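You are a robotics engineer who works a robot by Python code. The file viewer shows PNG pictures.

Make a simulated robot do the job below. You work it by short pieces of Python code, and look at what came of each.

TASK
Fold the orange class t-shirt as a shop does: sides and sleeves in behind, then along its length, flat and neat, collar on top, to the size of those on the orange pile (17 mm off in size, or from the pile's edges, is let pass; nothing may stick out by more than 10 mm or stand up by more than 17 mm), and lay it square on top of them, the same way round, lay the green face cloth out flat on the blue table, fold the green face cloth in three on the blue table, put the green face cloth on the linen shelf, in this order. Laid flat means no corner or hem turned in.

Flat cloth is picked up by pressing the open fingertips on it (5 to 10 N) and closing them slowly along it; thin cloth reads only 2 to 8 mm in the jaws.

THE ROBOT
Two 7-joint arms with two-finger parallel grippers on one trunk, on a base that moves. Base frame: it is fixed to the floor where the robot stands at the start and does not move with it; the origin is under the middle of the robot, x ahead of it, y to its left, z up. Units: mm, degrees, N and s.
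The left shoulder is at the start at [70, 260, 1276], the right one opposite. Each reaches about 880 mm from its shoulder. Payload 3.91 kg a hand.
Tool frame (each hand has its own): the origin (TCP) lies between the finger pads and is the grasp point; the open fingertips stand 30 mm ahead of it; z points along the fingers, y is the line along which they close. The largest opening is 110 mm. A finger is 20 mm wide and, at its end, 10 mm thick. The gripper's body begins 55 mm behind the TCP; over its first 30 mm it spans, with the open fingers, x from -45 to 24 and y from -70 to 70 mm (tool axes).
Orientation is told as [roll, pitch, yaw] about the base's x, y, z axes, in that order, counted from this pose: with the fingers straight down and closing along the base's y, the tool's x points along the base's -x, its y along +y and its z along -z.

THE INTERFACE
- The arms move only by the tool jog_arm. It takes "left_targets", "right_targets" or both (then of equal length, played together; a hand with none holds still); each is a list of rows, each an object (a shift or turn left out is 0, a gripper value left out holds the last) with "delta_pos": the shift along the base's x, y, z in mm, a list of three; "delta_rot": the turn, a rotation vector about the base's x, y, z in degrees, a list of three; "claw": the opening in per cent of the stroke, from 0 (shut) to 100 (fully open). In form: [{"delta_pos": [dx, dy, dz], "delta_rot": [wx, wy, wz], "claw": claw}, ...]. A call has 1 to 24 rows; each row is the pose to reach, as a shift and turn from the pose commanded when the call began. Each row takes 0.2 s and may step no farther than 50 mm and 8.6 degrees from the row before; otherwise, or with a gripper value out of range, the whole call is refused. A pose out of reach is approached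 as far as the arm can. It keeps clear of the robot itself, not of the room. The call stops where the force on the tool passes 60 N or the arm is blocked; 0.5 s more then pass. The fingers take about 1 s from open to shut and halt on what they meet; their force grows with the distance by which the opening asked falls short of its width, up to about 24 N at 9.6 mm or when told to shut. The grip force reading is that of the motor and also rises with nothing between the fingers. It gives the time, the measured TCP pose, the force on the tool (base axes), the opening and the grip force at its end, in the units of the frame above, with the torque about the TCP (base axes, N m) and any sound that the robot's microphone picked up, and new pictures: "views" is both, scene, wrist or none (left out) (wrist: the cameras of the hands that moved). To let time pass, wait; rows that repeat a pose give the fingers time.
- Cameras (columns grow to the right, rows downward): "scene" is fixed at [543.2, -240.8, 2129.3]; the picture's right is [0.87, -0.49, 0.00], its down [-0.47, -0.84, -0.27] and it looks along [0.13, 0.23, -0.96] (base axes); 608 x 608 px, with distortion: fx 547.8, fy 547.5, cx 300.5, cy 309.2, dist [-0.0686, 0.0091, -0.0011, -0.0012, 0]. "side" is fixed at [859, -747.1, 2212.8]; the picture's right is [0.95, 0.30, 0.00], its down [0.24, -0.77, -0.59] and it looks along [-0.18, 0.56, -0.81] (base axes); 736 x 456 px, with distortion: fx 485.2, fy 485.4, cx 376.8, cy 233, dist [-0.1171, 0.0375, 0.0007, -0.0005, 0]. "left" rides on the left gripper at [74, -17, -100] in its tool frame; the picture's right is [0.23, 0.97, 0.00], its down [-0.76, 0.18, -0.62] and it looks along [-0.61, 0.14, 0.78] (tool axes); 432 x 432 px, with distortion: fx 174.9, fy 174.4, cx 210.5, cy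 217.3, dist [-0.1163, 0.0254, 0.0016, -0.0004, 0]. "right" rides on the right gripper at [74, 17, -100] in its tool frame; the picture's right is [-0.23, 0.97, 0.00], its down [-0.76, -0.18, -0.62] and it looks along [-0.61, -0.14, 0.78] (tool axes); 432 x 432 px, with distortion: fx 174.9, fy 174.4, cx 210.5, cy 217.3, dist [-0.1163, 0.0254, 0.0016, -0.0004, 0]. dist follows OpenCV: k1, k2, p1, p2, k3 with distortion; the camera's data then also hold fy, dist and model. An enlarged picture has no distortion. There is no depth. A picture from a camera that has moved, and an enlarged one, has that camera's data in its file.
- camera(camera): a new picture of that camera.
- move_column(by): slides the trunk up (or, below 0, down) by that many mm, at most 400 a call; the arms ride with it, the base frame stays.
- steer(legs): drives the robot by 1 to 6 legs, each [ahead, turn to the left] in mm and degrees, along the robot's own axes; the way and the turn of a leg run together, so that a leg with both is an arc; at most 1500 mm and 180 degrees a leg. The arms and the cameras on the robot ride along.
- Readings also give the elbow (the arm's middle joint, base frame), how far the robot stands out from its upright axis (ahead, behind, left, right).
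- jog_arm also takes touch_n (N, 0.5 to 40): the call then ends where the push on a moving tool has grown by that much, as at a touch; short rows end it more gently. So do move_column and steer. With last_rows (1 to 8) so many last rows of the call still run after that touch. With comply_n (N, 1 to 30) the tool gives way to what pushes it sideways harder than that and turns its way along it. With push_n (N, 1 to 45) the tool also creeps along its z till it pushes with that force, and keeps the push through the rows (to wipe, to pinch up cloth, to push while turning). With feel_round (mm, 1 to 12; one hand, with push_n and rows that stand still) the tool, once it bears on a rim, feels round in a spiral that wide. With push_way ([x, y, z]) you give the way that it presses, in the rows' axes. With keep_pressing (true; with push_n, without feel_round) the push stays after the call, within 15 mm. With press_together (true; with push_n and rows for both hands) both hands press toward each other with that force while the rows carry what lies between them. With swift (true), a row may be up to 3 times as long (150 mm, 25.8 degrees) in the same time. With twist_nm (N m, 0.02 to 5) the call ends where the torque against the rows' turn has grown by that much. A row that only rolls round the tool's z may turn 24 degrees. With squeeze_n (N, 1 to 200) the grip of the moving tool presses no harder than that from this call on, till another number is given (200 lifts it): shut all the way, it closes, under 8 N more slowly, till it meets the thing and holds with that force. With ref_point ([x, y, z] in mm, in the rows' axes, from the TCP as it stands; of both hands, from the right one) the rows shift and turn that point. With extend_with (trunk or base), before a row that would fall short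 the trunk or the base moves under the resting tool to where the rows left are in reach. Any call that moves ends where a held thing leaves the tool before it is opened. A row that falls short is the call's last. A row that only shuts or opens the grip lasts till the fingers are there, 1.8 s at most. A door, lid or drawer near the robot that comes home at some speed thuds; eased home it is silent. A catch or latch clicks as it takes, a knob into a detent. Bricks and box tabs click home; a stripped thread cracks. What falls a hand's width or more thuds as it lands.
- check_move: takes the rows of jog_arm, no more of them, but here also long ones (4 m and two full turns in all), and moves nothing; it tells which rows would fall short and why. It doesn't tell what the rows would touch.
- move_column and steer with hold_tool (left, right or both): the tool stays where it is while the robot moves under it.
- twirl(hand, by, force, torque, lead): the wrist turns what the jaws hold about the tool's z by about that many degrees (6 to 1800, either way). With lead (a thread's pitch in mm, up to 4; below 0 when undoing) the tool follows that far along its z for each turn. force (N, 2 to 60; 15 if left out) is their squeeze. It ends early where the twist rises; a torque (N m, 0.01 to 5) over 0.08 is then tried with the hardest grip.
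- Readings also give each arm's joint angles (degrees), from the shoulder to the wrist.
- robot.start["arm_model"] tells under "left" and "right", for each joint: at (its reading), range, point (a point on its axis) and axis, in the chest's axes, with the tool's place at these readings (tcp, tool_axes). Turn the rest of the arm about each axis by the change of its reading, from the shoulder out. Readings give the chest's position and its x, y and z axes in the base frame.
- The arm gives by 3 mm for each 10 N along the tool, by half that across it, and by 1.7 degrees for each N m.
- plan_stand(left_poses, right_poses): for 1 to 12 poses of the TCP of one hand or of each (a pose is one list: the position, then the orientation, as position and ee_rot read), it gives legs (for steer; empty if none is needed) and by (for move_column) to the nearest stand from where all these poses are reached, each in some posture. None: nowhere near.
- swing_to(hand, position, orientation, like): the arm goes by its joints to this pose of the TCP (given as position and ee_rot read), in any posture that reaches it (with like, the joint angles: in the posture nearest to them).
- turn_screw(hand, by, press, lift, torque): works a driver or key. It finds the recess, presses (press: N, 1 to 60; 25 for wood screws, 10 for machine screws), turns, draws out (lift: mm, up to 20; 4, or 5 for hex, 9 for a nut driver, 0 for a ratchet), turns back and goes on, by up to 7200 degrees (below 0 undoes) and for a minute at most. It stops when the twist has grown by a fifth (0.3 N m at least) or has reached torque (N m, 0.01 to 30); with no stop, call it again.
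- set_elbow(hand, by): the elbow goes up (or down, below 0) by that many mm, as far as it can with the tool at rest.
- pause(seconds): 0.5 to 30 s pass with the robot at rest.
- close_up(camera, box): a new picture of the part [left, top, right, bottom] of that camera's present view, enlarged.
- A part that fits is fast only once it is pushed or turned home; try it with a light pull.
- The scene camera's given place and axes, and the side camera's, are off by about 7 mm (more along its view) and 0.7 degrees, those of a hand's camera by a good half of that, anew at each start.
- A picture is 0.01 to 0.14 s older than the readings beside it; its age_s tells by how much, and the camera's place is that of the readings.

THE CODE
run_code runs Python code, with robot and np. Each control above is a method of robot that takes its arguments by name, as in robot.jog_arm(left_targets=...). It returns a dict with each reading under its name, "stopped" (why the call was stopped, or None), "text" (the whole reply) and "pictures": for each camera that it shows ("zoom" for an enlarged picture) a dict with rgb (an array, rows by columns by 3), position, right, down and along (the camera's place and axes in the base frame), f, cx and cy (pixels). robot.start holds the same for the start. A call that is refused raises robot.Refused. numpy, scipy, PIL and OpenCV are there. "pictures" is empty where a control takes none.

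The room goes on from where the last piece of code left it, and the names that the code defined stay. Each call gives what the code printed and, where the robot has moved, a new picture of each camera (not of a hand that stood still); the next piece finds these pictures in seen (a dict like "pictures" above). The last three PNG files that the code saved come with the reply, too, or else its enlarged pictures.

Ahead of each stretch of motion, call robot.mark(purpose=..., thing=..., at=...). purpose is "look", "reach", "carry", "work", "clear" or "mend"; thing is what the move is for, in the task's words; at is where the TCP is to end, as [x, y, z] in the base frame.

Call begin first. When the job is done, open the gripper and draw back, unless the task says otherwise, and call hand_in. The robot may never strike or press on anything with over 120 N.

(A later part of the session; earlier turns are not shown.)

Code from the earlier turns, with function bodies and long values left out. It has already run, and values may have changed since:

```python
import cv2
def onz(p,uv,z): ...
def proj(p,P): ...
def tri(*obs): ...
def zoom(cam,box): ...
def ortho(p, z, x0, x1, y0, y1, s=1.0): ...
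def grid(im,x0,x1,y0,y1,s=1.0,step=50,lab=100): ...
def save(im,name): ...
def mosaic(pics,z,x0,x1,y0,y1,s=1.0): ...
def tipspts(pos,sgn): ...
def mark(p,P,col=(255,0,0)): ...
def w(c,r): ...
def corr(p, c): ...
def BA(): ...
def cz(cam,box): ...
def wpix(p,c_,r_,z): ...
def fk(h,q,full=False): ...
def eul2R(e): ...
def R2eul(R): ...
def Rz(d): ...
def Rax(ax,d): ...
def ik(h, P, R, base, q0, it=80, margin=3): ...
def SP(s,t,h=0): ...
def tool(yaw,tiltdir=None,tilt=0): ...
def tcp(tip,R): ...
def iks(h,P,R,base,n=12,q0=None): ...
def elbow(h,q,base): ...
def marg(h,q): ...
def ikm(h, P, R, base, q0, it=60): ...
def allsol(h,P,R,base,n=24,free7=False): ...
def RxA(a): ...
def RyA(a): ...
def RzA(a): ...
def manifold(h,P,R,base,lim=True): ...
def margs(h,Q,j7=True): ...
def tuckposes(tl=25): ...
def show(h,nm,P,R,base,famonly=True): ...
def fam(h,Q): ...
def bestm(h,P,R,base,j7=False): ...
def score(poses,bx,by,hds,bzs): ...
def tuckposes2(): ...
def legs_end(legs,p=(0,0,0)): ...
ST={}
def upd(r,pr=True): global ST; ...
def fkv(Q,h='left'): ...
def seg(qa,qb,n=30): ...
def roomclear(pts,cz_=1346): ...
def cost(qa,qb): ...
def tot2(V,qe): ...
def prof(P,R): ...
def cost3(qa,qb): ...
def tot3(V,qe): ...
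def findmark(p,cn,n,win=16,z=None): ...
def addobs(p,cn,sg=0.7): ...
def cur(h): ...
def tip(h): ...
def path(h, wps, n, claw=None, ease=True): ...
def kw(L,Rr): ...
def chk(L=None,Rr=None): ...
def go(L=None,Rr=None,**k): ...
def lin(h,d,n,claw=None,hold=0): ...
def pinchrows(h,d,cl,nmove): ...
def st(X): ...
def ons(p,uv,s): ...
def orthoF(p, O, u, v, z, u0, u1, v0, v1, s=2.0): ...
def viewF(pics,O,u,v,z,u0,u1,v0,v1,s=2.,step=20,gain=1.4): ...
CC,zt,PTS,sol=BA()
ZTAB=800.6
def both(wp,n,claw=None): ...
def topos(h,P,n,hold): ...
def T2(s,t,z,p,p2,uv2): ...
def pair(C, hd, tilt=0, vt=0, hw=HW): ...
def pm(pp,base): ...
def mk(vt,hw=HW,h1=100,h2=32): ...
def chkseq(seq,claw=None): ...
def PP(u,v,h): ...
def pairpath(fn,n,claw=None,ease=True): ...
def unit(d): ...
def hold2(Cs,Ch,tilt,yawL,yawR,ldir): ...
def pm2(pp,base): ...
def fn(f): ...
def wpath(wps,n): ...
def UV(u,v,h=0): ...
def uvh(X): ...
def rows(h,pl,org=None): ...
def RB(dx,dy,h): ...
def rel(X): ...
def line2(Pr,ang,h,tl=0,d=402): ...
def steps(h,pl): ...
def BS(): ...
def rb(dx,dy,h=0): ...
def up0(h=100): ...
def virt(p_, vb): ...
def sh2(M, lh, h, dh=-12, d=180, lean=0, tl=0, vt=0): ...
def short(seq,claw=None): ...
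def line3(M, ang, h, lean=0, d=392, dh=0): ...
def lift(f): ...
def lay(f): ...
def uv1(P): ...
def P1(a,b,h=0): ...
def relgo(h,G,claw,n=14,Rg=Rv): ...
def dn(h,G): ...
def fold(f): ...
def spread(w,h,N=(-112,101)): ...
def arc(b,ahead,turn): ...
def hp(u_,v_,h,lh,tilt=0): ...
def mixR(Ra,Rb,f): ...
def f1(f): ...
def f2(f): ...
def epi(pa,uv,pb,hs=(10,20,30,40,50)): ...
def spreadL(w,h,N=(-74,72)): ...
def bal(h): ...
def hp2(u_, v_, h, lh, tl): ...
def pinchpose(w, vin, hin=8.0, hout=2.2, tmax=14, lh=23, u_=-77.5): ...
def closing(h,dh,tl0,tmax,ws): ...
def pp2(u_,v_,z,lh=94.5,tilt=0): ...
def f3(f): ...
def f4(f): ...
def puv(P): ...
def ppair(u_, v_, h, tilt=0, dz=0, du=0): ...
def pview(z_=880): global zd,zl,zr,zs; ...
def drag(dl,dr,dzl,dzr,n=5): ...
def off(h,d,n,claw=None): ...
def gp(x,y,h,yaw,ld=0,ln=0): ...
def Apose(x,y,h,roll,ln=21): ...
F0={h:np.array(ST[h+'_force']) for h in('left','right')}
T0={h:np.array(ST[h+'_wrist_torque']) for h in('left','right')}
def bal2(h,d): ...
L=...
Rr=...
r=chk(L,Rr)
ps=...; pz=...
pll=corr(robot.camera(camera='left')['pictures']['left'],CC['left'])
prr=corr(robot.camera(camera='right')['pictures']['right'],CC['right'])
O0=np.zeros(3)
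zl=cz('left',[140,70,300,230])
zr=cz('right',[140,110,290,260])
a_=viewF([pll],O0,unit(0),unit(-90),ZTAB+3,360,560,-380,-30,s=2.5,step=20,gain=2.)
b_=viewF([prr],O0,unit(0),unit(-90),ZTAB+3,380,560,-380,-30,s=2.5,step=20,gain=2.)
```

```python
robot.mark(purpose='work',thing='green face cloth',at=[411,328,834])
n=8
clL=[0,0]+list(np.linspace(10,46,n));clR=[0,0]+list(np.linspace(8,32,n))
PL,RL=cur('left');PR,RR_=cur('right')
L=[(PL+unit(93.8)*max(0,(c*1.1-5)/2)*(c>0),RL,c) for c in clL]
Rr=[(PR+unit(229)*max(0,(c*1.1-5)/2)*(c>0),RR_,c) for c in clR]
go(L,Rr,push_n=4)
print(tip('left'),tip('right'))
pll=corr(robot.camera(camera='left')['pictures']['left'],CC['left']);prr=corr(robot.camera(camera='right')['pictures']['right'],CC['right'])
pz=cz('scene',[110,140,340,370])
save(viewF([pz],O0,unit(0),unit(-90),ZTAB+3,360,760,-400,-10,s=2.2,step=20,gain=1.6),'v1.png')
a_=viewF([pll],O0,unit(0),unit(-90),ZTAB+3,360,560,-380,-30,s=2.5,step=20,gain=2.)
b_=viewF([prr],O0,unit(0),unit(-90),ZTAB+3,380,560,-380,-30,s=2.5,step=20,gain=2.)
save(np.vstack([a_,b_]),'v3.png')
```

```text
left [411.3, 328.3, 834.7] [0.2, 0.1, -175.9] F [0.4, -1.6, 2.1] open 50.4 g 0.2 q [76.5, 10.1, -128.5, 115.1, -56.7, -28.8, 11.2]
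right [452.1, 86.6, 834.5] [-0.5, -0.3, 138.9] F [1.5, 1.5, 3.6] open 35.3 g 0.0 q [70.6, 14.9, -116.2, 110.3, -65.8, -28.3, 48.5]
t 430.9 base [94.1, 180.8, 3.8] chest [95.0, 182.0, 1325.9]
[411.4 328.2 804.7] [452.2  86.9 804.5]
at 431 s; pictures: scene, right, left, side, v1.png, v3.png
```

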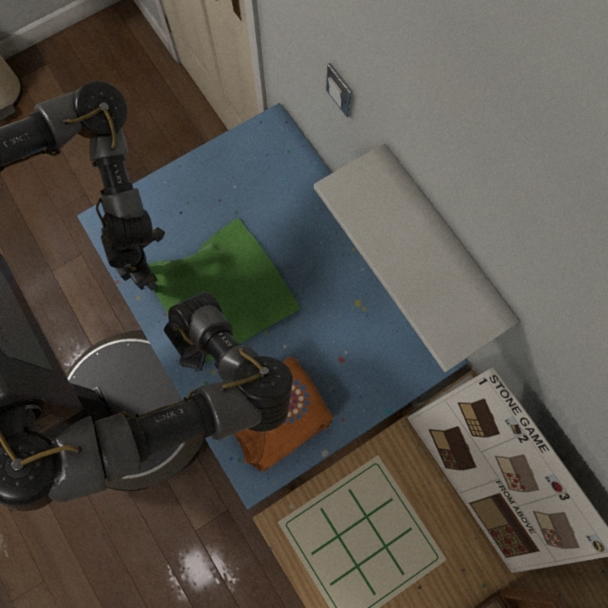

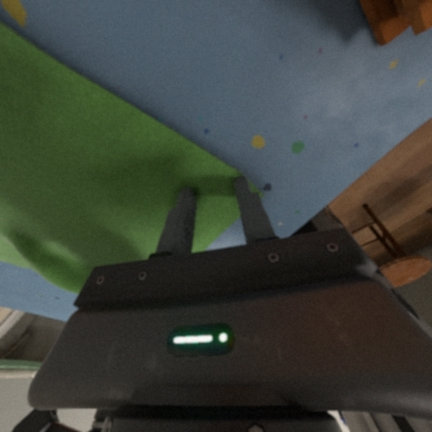

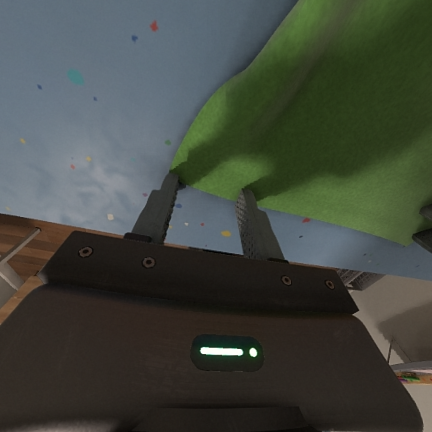

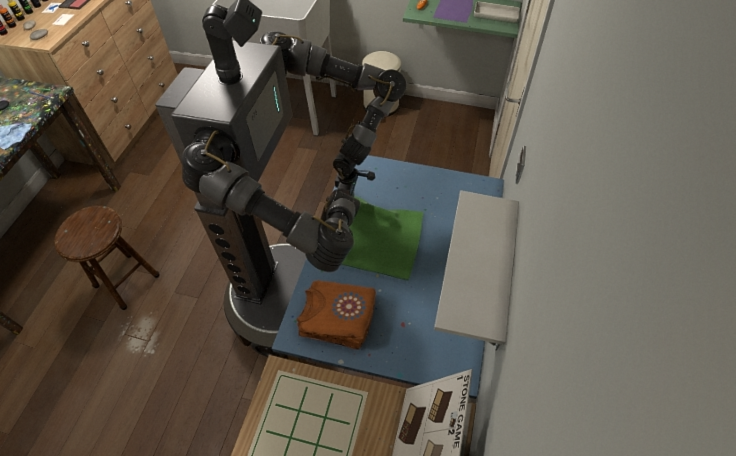

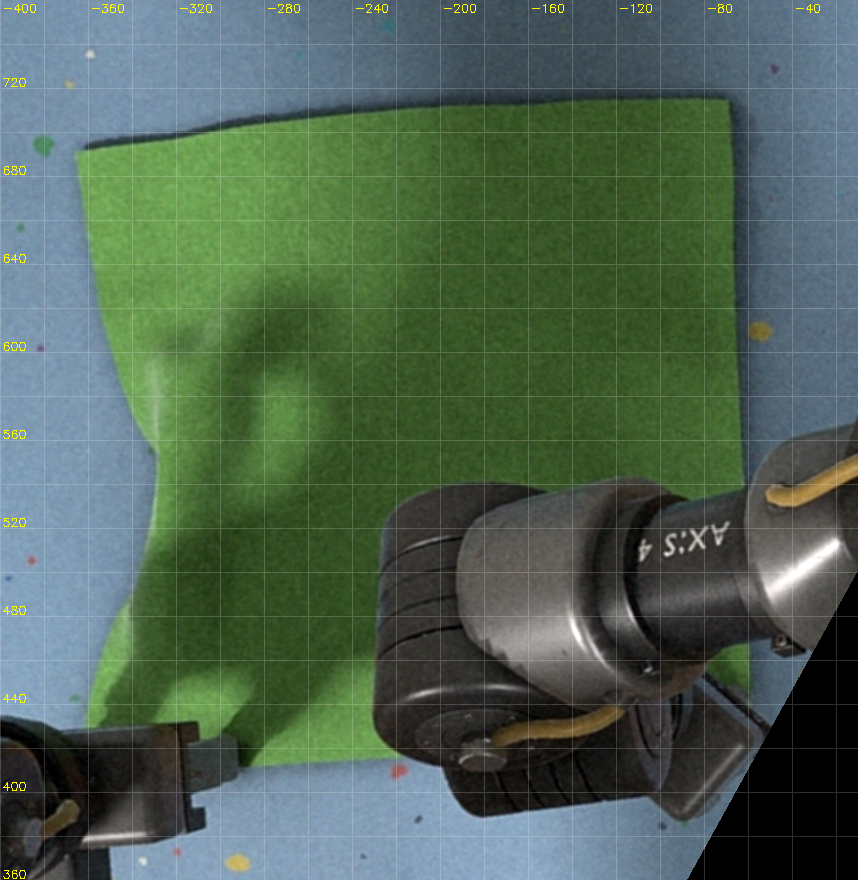

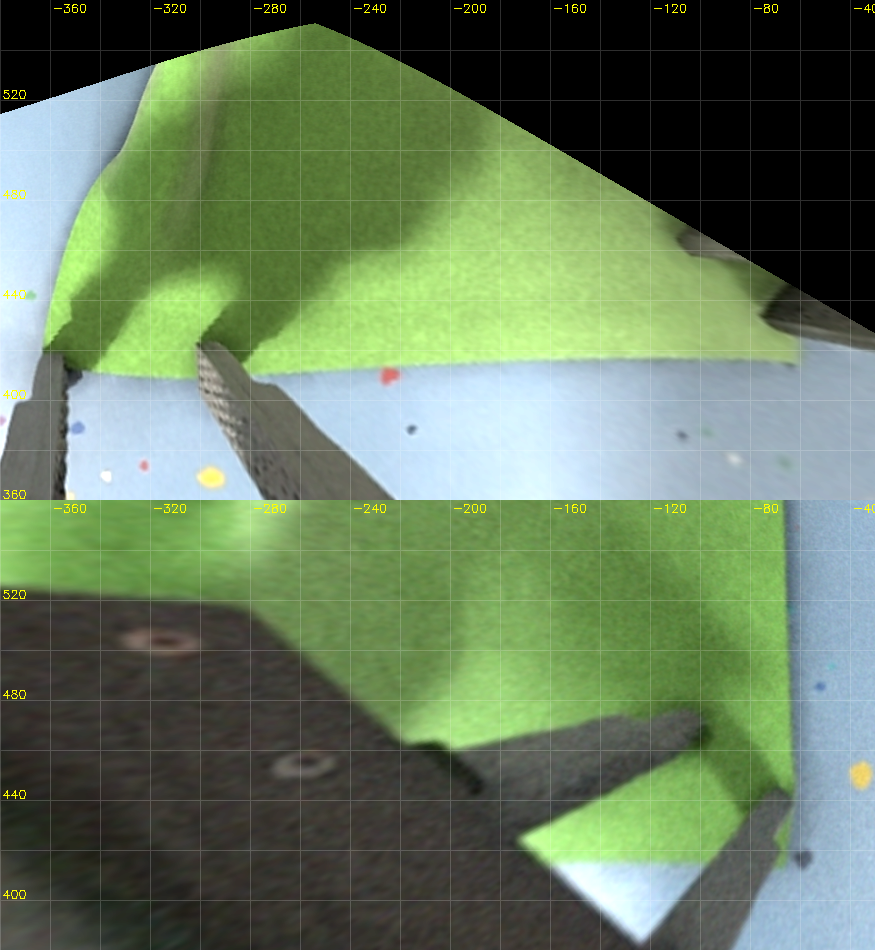

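```python
ps=cz('side',[350,185,430,245]);save(np.clip(ps['rgb']*1.5,0,255).astype(np.uint8),'v2.png')
pz2=cz('scene',[150,210,250,310]);save(np.clip(pz2['rgb']*1.5,0,255).astype(np.uint8),'v1.png')
zl=cz('left',[150,0,370,220]);save(np.clip(cv2.resize(zl['rgb'],None,fx=1.6,fy=1.6)*2.,0,255).astype(np.uint8),'v3.png')
```

```text
at 431 s; pictures: v2.png, v1.png, v3.png
```

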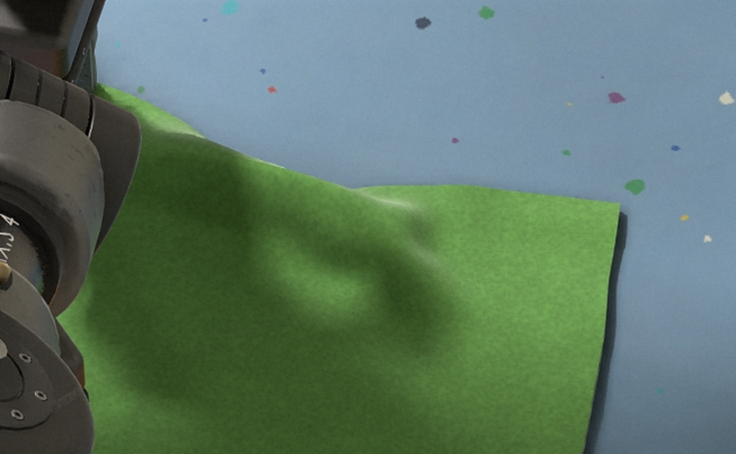

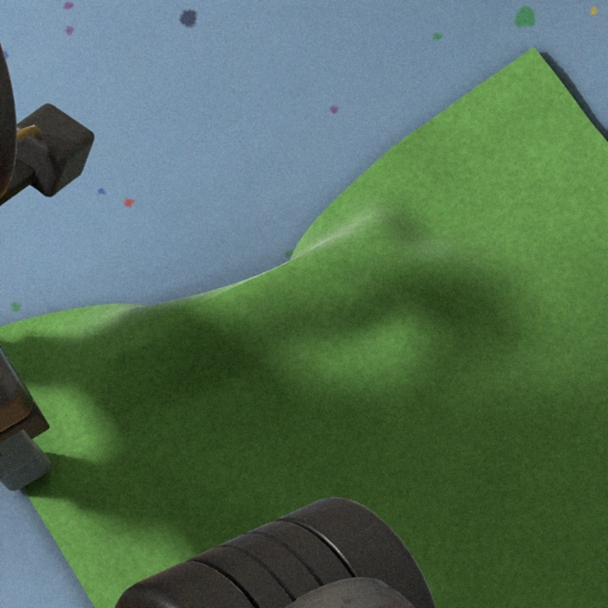

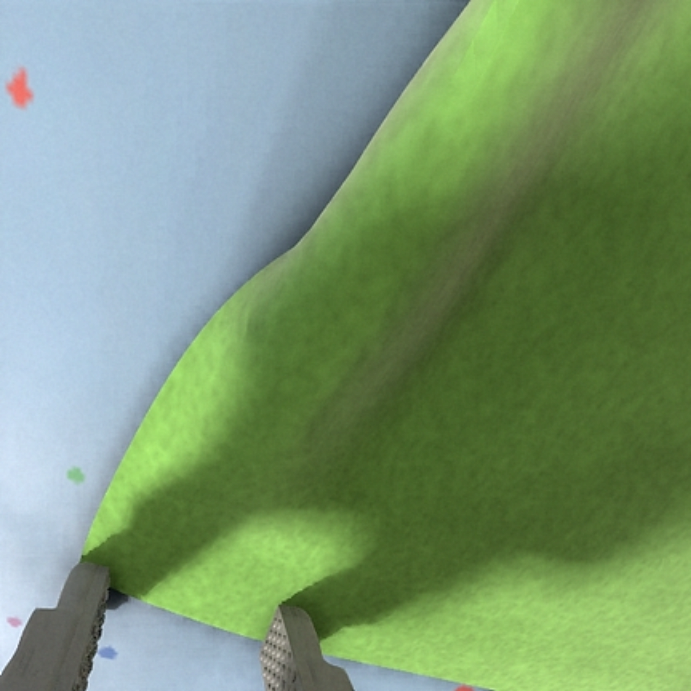

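```python
robot.mark(purpose='work',thing='green face cloth',at=[387,329,834])
PL,RL=cur('left');PR,RR_=cur('right')
d=np.array([-25,1,0.])
L=[(PL+d*s,RL,None) for s in (0,0.1,0.25,0.45,0.65,0.85,1,1)]
go(L,None,push_n=5)
print(tip('left'),tip('right'))
pll=corr(robot.camera(camera='left')['pictures']['left'],CC['left'])
pz=cz('scene',[110,140,340,370])
save(viewF([pz],O0,unit(0),unit(-90),ZTAB+3,360,760,-400,-10,s=2.2,step=20,gain=1.6),'v1.png')
ps=cz('side',[350,185,430,245]);save(np.clip(ps['rgb']*1.5,0,255).astype(np.uint8),'v2.png')
```

```text
left [387.1, 328.6, 833.8] [0.4, 0.4, -175.8] F [2.8, -2.3, 5.2] open 50.4 g 0.4 q [74.9, 9.4, -129.3, 118.5, -58.1, -32.7, 15.3]
right [451.9, 86.6, 834.5] [-0.5, -0.4, 138.9] F [1.0, 1.9, 3.5] open 35.3 g 0.0 q [70.6, 15.0, -116.2, 110.3, -65.8, -28.3, 48.5]
t 433.0 base [94.1, 180.8, 3.8] chest [95.0, 181.6, 1325.9]
[387.3 328.4 803.8] [451.9  86.9 804.5]
at 433 s; pictures: scene, left, side, v1.png, v2.png
```

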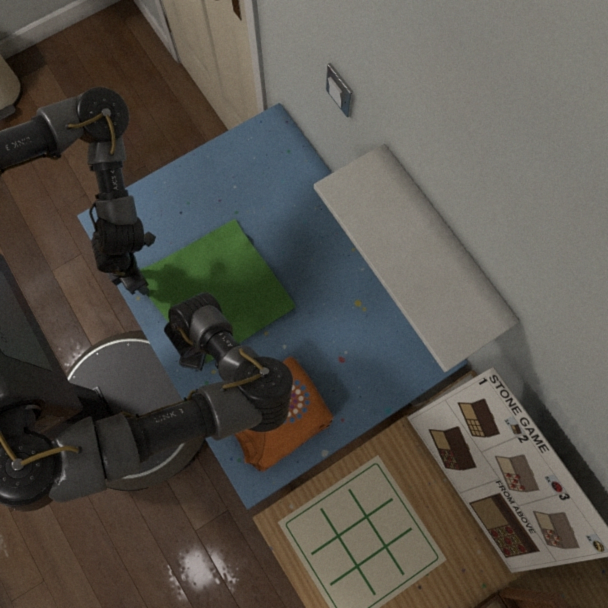

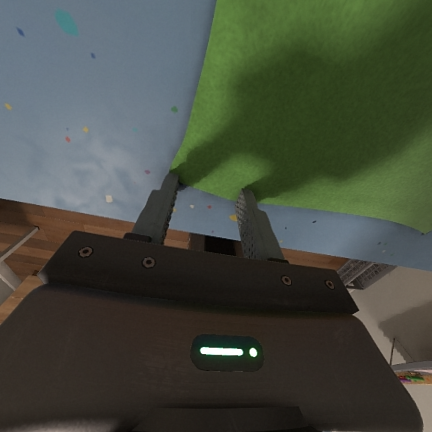

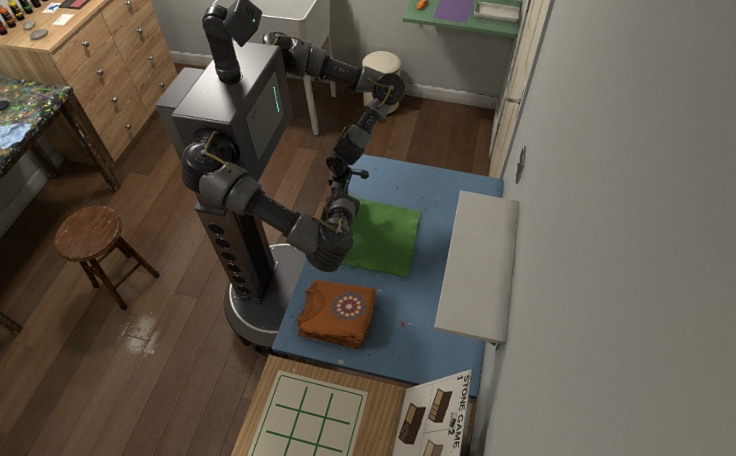

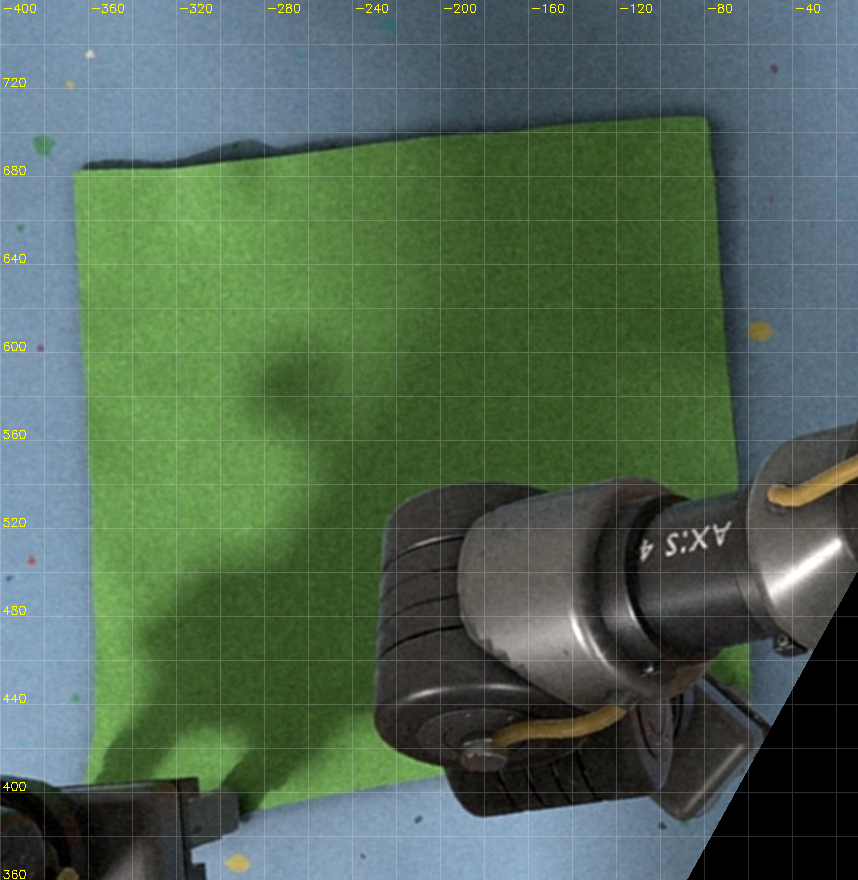

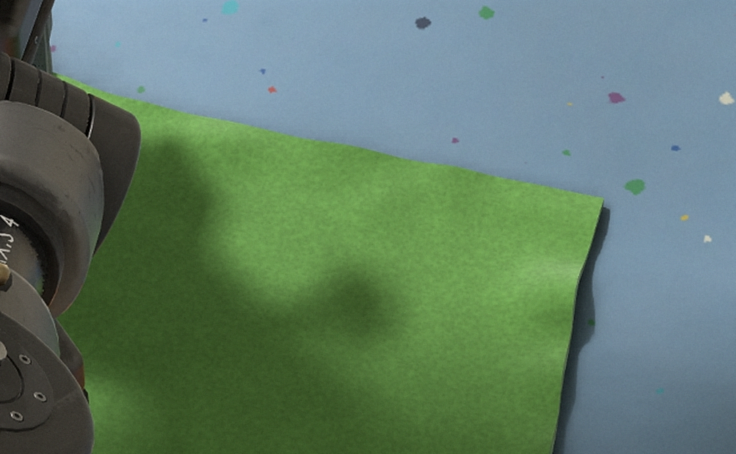

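```python
robot.mark(purpose='clear',thing='green face cloth',at=[422,313,950])
L=path('left',[gp(388,328,35,186),gp(420,315,120,275)],16,claw=[46]*16)
Rr=path('right',[gp(452,87,35,138),gp(440,111,120,95)],16,claw=[32]*4+list(np.linspace(33,46,12)))
print(steps('left',L),steps('right',Rr))
r=chk(L,Rr)
if 'every row' in r['text'] and steps('left',L)[1]<8.5:
    go(L,Rr)
    upd(robot.pause(seconds=1.5),pr=False)
    pll=corr(robot.camera(camera='left')['pictures']['left'],CC['left']);prr=corr(robot.camera(camera='right')['pictures']['right'],CC['right'])
    pz=cz('scene',[110,140,340,370])
    save(viewF([pz],O0,unit(0),unit(-90),ZTAB+3,360,760,-400,-10,s=2.2,step=20,gain=1.6),'v1.png')
    a_=viewF([pll],O0,unit(0),unit(-90),ZTAB+3,360,740,-400,-30,s=1.7,step=20,gain=2.)
    b_=viewF([prr],O0,unit(0),unit(-90),ZTAB+3,360,740,-400,-30,s=1.7,step=20,gain=2.)
    save(np.hstack([a_,b_]),'v3.png')
    ps=cz('side',[310,180,440,290]);save(np.clip(ps['rgb']*1.5,0,255).astype(np.uint8),'v2.png')
```

```text
(np.float64(19.5), np.float64(6.6)) (np.float64(14.8), np.float64(3.4))
every row is in reach
left [419.3, 315.4, 949.0] [-0.4, -0.3, -85.3] F [0.4, 0.0, 0.3] open 50.4 g 0.0 q [87.4, 10.6, -115.3, 129.0, -70.6, -17.7, 116.7]
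right [439.5, 110.8, 950.0] [0.2, 0.4, 95.1] F [0.0, -0.3, 0.1] open 49.3 g 0.2 q [87.4, 8.0, -114.1, 126.2, -71.5, -15.9, 114.9]
t 436.5 base [94.1, 180.8, 3.8] chest [95.1, 182.0, 1324.4]
at 438 s; pictures: scene, right, left, side, v1.png, v3.png, v2.png
```

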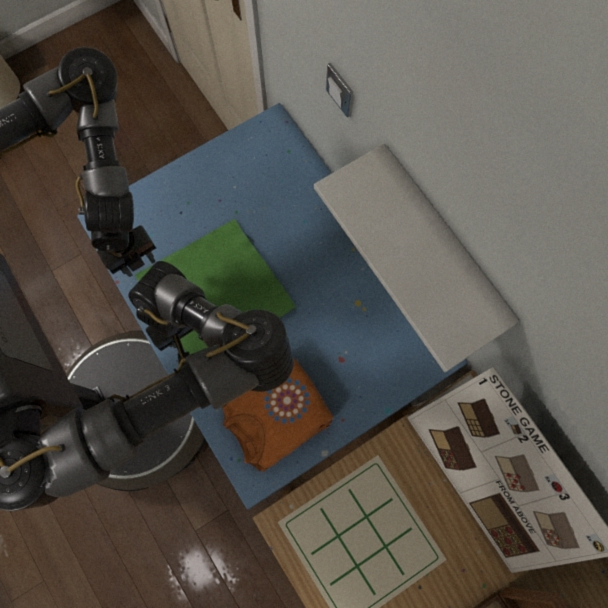

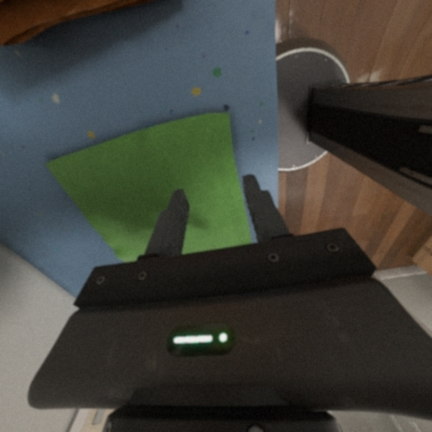

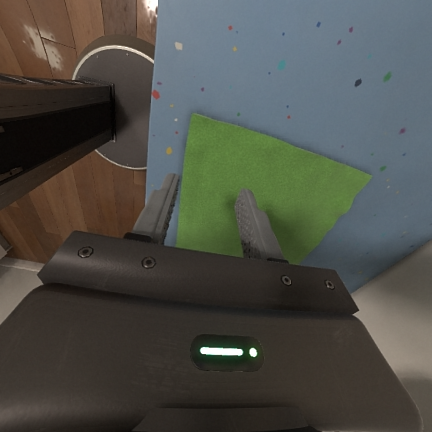

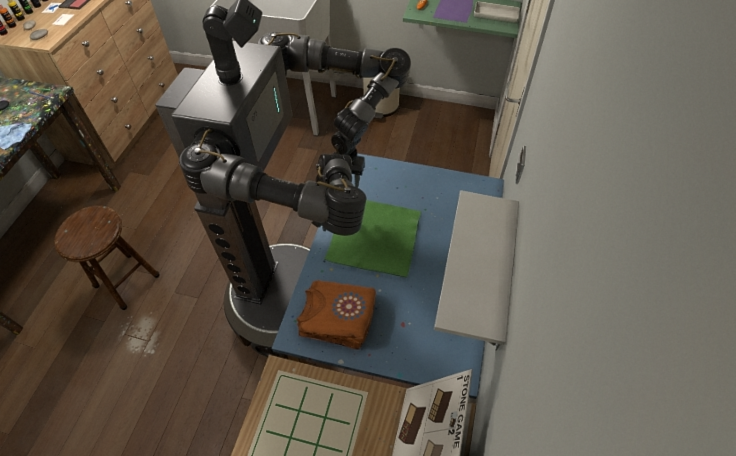

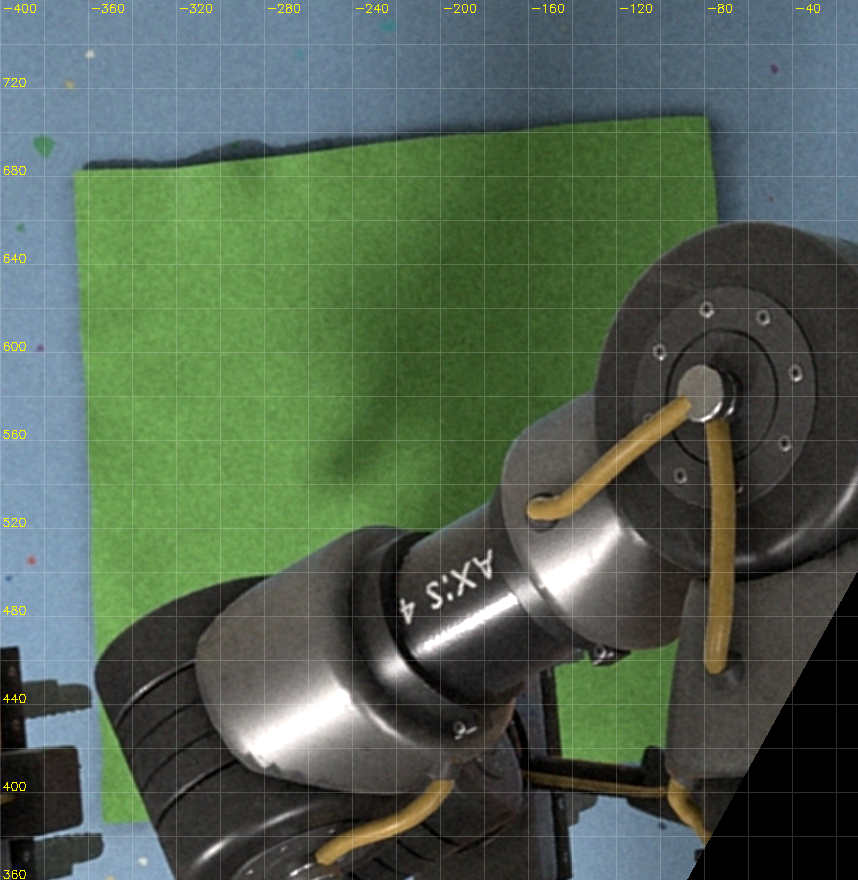

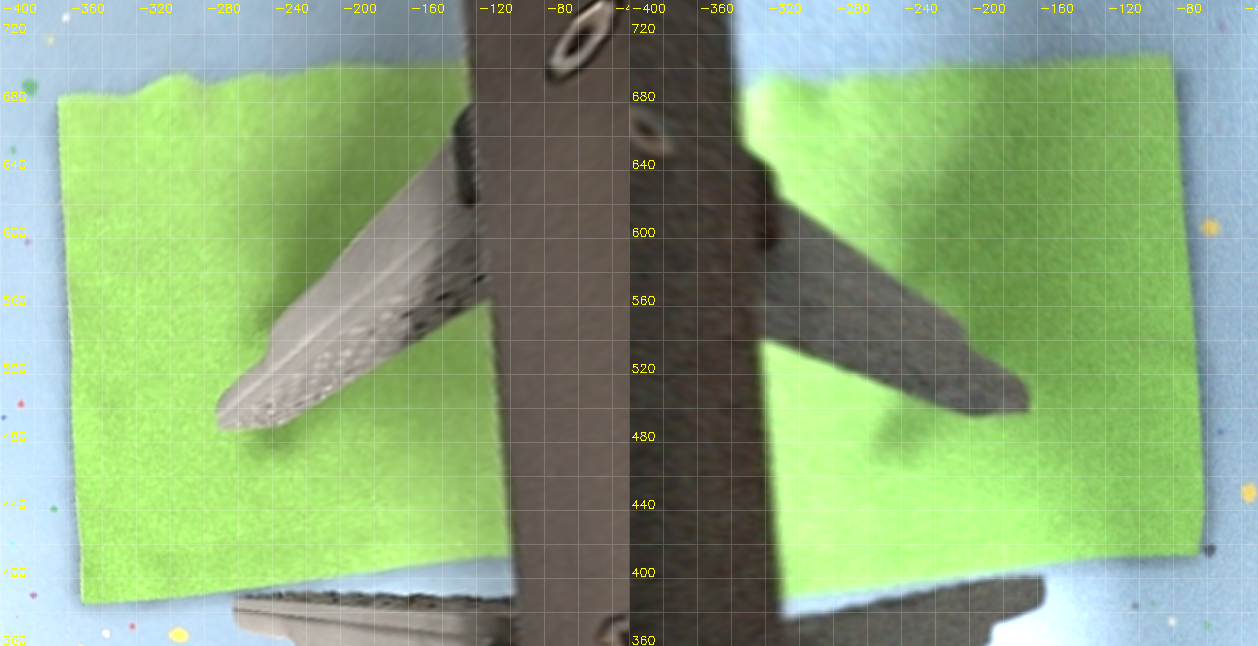

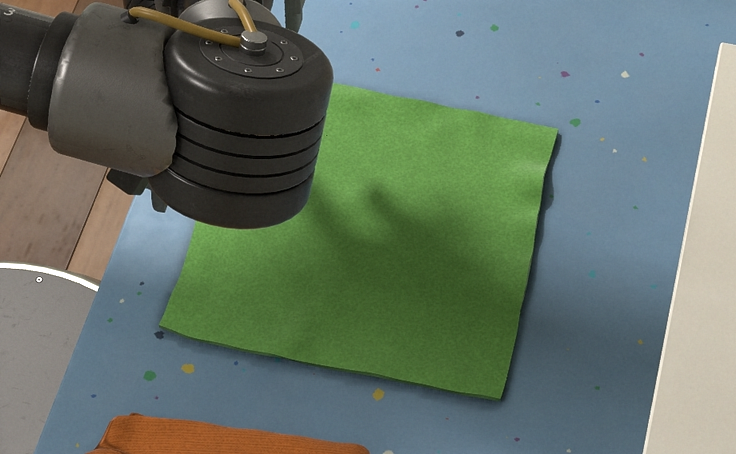

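```python
for h in('left','right'):F0[h]=np.array(ST[h+'_force']);T0[h]=np.array(ST[h+'_wrist_torque'])
robot.mark(purpose='reach',thing='green face cloth',at=[421,306,834])
L=path('left',[gp(421,307,30,275),gp(421,306,6,275)],8,claw=[46]*8)
Rr=path('right',[gp(444,115,30,95),gp(444.5,116,6,95)],8,claw=[46]*8)
go(L,Rr)
go(lin('left',[0,0,0],1,claw=[46]*4,hold=3),lin('right',[0,0,0],1,claw=[46]*4,hold=3),push_n=8)
for h in('left','right'):print(tip(h)-[0,0,ZTAB],bal2(h,unit(5)))
zl=cz('left',[130,110,300,280]);zr=cz('right',[130,110,300,280])
save(np.clip(np.hstack([zl['rgb']*1.8,zr['rgb']*2.2]),0,255).astype(np.uint8),'v1.png')
```

```text
left [420.8, 306.6, 836.6] [0.0, 0.1, -84.9] F [0.7, 0.1, 0.4] open 50.4 g 0.1 q [73.3, 9.5, -121.4, 111.9, -63.7, -27.7, 101.8]
right [444.6, 115.4, 836.2] [0.1, 0.0, 95.1] F [0.2, -0.5, 0.4] open 49.3 g 0.0 q [73.6, 7.9, -120.8, 109.0, -63.3, -25.7, 98.2]
t 440.0 base [94.1, 180.8, 3.8] chest [95.2, 181.6, 1325.4]
left [420.7, 306.7, 833.7] [0.2, 0.0, -84.9] F [0.7, 1.2, 9.9] open 50.4 g 0.6 q [72.8, 9.5, -121.5, 111.3, -63.3, -28.0, 101.2]
right [444.7, 115.6, 833.6] [0.0, 0.0, 95.1] F [0.6, -0.9, 8.3] open 49.3 g 0.0 q [73.3, 7.9, -120.8, 108.4, -63.1, -25.8, 97.6]
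t 441.0 base [94.1, 180.8, 3.8] chest [94.1, 181.7, 1325.6]
[420.8 306.7   3.1] (array([0.4, 1.3, 9.6]), -2.9)
[444.7 115.6   3. ] (array([ 0.6, -0.5,  8.2]), -7.5)
at 441 s; pictures: scene, right, left, side, v1.png
```

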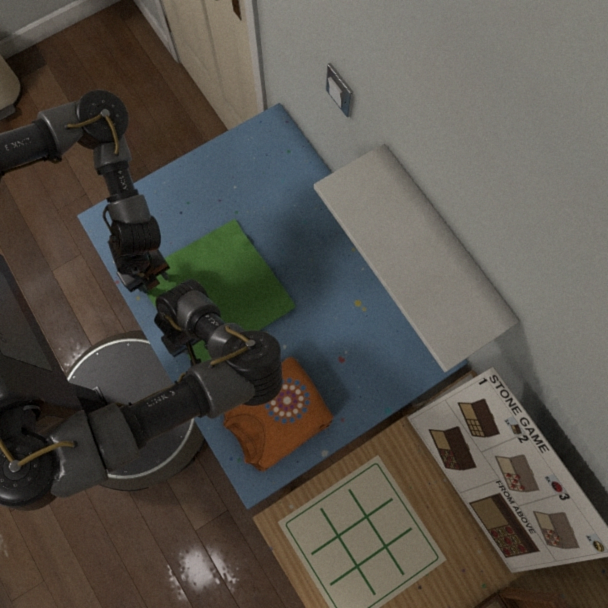

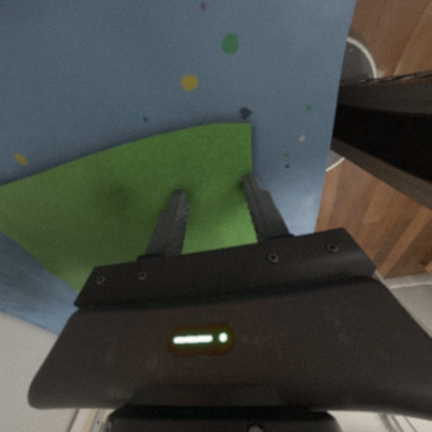

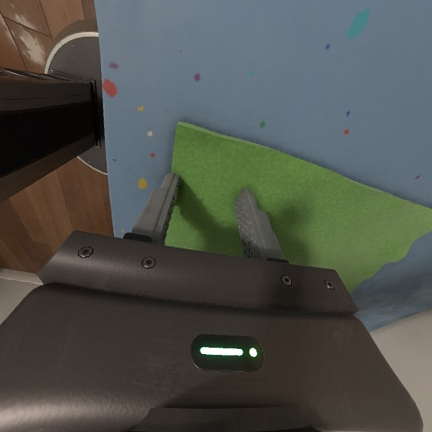

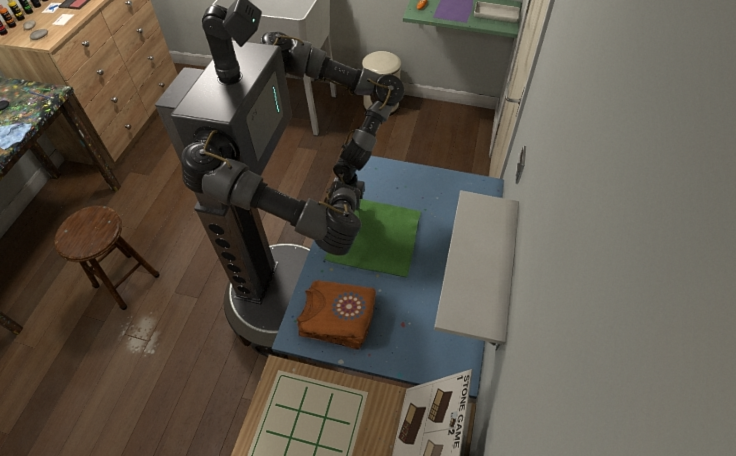

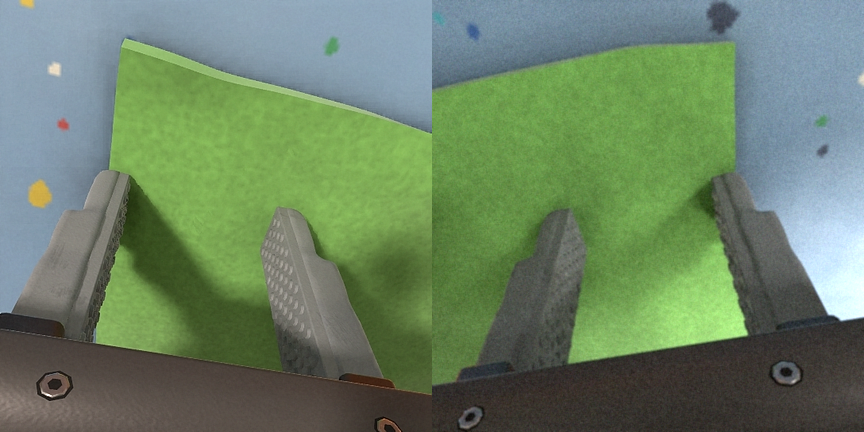

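```python
robot.mark(purpose='work',thing='green face cloth',at=[443,309,834])
cl=list(np.arange(42,0,-4))+[0,0,0]
def closerows(h,d,cl,o0):
    P,R=cur(h);return [(P+np.array(d)*(o0-max(c*1.1,5))/2,R,c) for c in cl]
go(closerows('left',unit(5),cl,50.4),closerows('right',unit(5),cl,50),push_n=8)
zl=cz('left',[130,90,300,260]);zr=cz('right',[130,90,300,260])
save(np.clip(np.hstack([zl['rgb']*1.8,zr['rgb']*2.2]),0,255).astype(np.uint8),'v1.png')
print(tip('left'),tip('right'))
```

```text
left [442.4, 307.5, 834.1] [0.2, 0.0, -85.1] F [0.1, -0.8, 8.1] open 4.2 g 23.3 q [73.6, 10.3, -120.4, 108.0, -62.5, -25.5, 96.8]
right [466.1, 118.1, 834.0] [0.3, -0.2, 94.8] F [-2.4, 0.1, 7.9] open 6.4 g 11.4 q [74.0, 8.7, -119.8, 104.8, -62.1, -22.9, 93.6]
t 448.7 base [94.1, 180.8, 3.8] chest [93.5, 181.6, 1325.4]
[442.5 307.5 804.1] [465.9 118.2 804. ]
at 449 s; pictures: scene, right, left, side, v1.png
```

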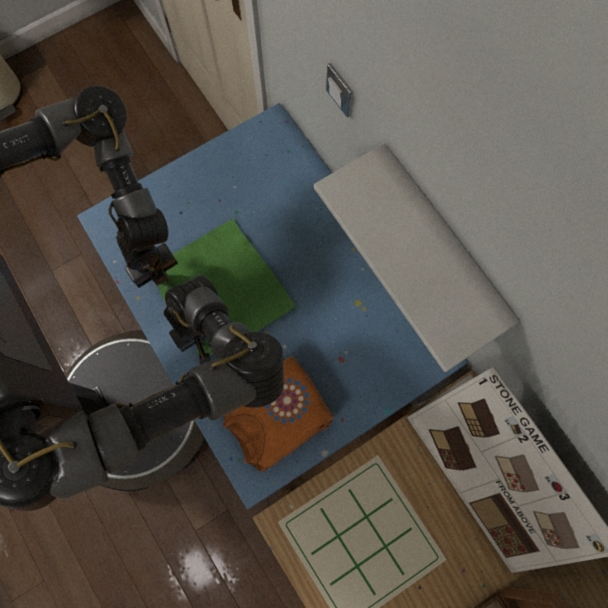

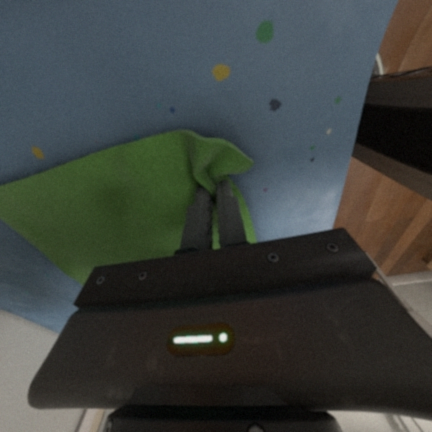

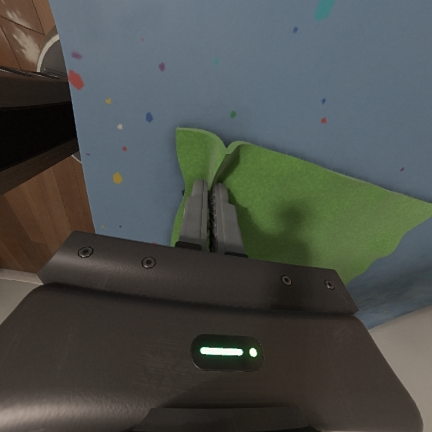

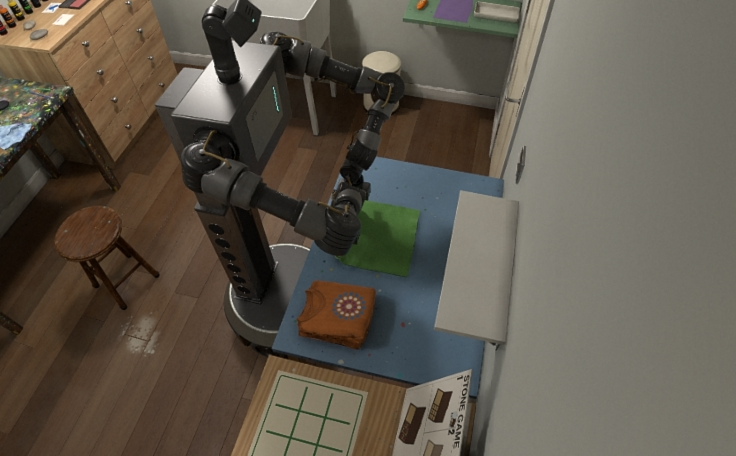

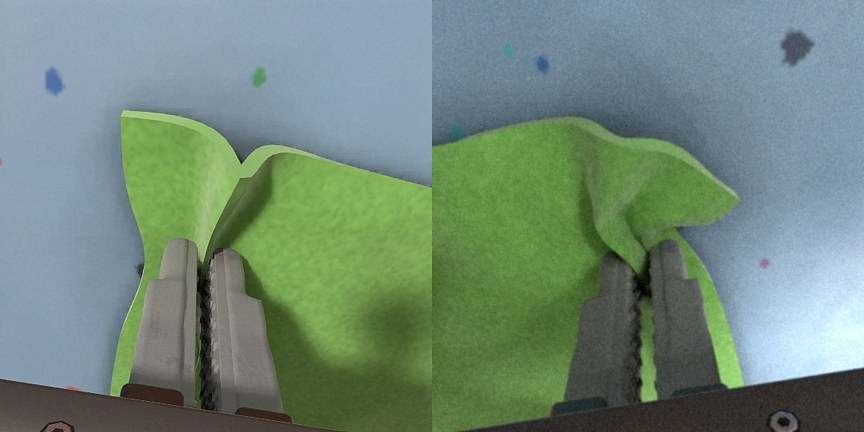

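```python
tL0=tip('left').copy();tR0=tip('right').copy()
uu=unit(2.7)
def fp(t0,du,h,yaw,ld=0,ln=0):
    p=t0+du*uu;return gp(p[0],p[1],h,yaw,ld,ln)
robot.mark(purpose='work',thing='green face cloth',at=list((tL0+86*uu+[0,0,45]).round()))
W=[(14,36,0),(50,63,8),(83,50,14),(87,18,10)]
L=path('left',[fp(tL0,a,b,275,5,c) for a,b,c in W],16,claw=[0]*16)
Rr=path('right',[fp(tR0,a,b,95,5,c) for a,b,c in W],16,claw=[0]*16)
L=[(cur('left')[0],cur('left')[1],0)]+L;Rr=[(cur('right')[0],cur('right')[1],0)]+Rr
print(steps('left',L),steps('right',Rr))
r=chk(L,Rr)
if 'every row' in r['text']:
    go(L,Rr)
    zl=cz('left',[100,60,330,290]);zr=cz('right',[100,60,330,290])
    save(np.clip(np.hstack([cv2.resize(zl['rgb'],None,fx=1.5,fy=1.5)*1.8,cv2.resize(zr['rgb'],None,fx=1.5,fy=1.5)*2.2]),0,255).astype(np.uint8),'v1.png')
    ps=cz('side',[310,180,440,290]);save(np.clip(ps['rgb']*1.5,0,255).astype(np.uint8),'v2.png')
    pz=cz('scene',[110,140,340,370])
    save(viewF([pz],O0,unit(0),unit(-90),ZTAB+3,360,760,-400,-10,s=2.2,step=20,gain=1.6),'v3.png')
```

```text
(np.float64(12.7), np.float64(1.8)) (np.float64(12.7), np.float64(1.8))
every row is in reach
left [535.9, 313.2, 845.7] [-10.1, 0.1, -84.9] F [0.7, -0.3, 1.1] open 4.2 g 23.9 q [77.7, 9.2, -117.7, 84.8, -61.7, 0.3, 77.4]
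right [559.8, 122.4, 845.2] [9.8, -0.1, 95.1] F [1.0, 0.3, 1.8] open 5.0 g 23.7 q [77.8, 6.9, -117.8, 81.1, -62.0, 1.8, 74.0]
t 452.5 base [94.1, 180.8, 3.8] chest [95.0, 181.6, 1325.1]
at 453 s; pictures: scene, right, left, side, v1.png, v2.png, v3.png
```

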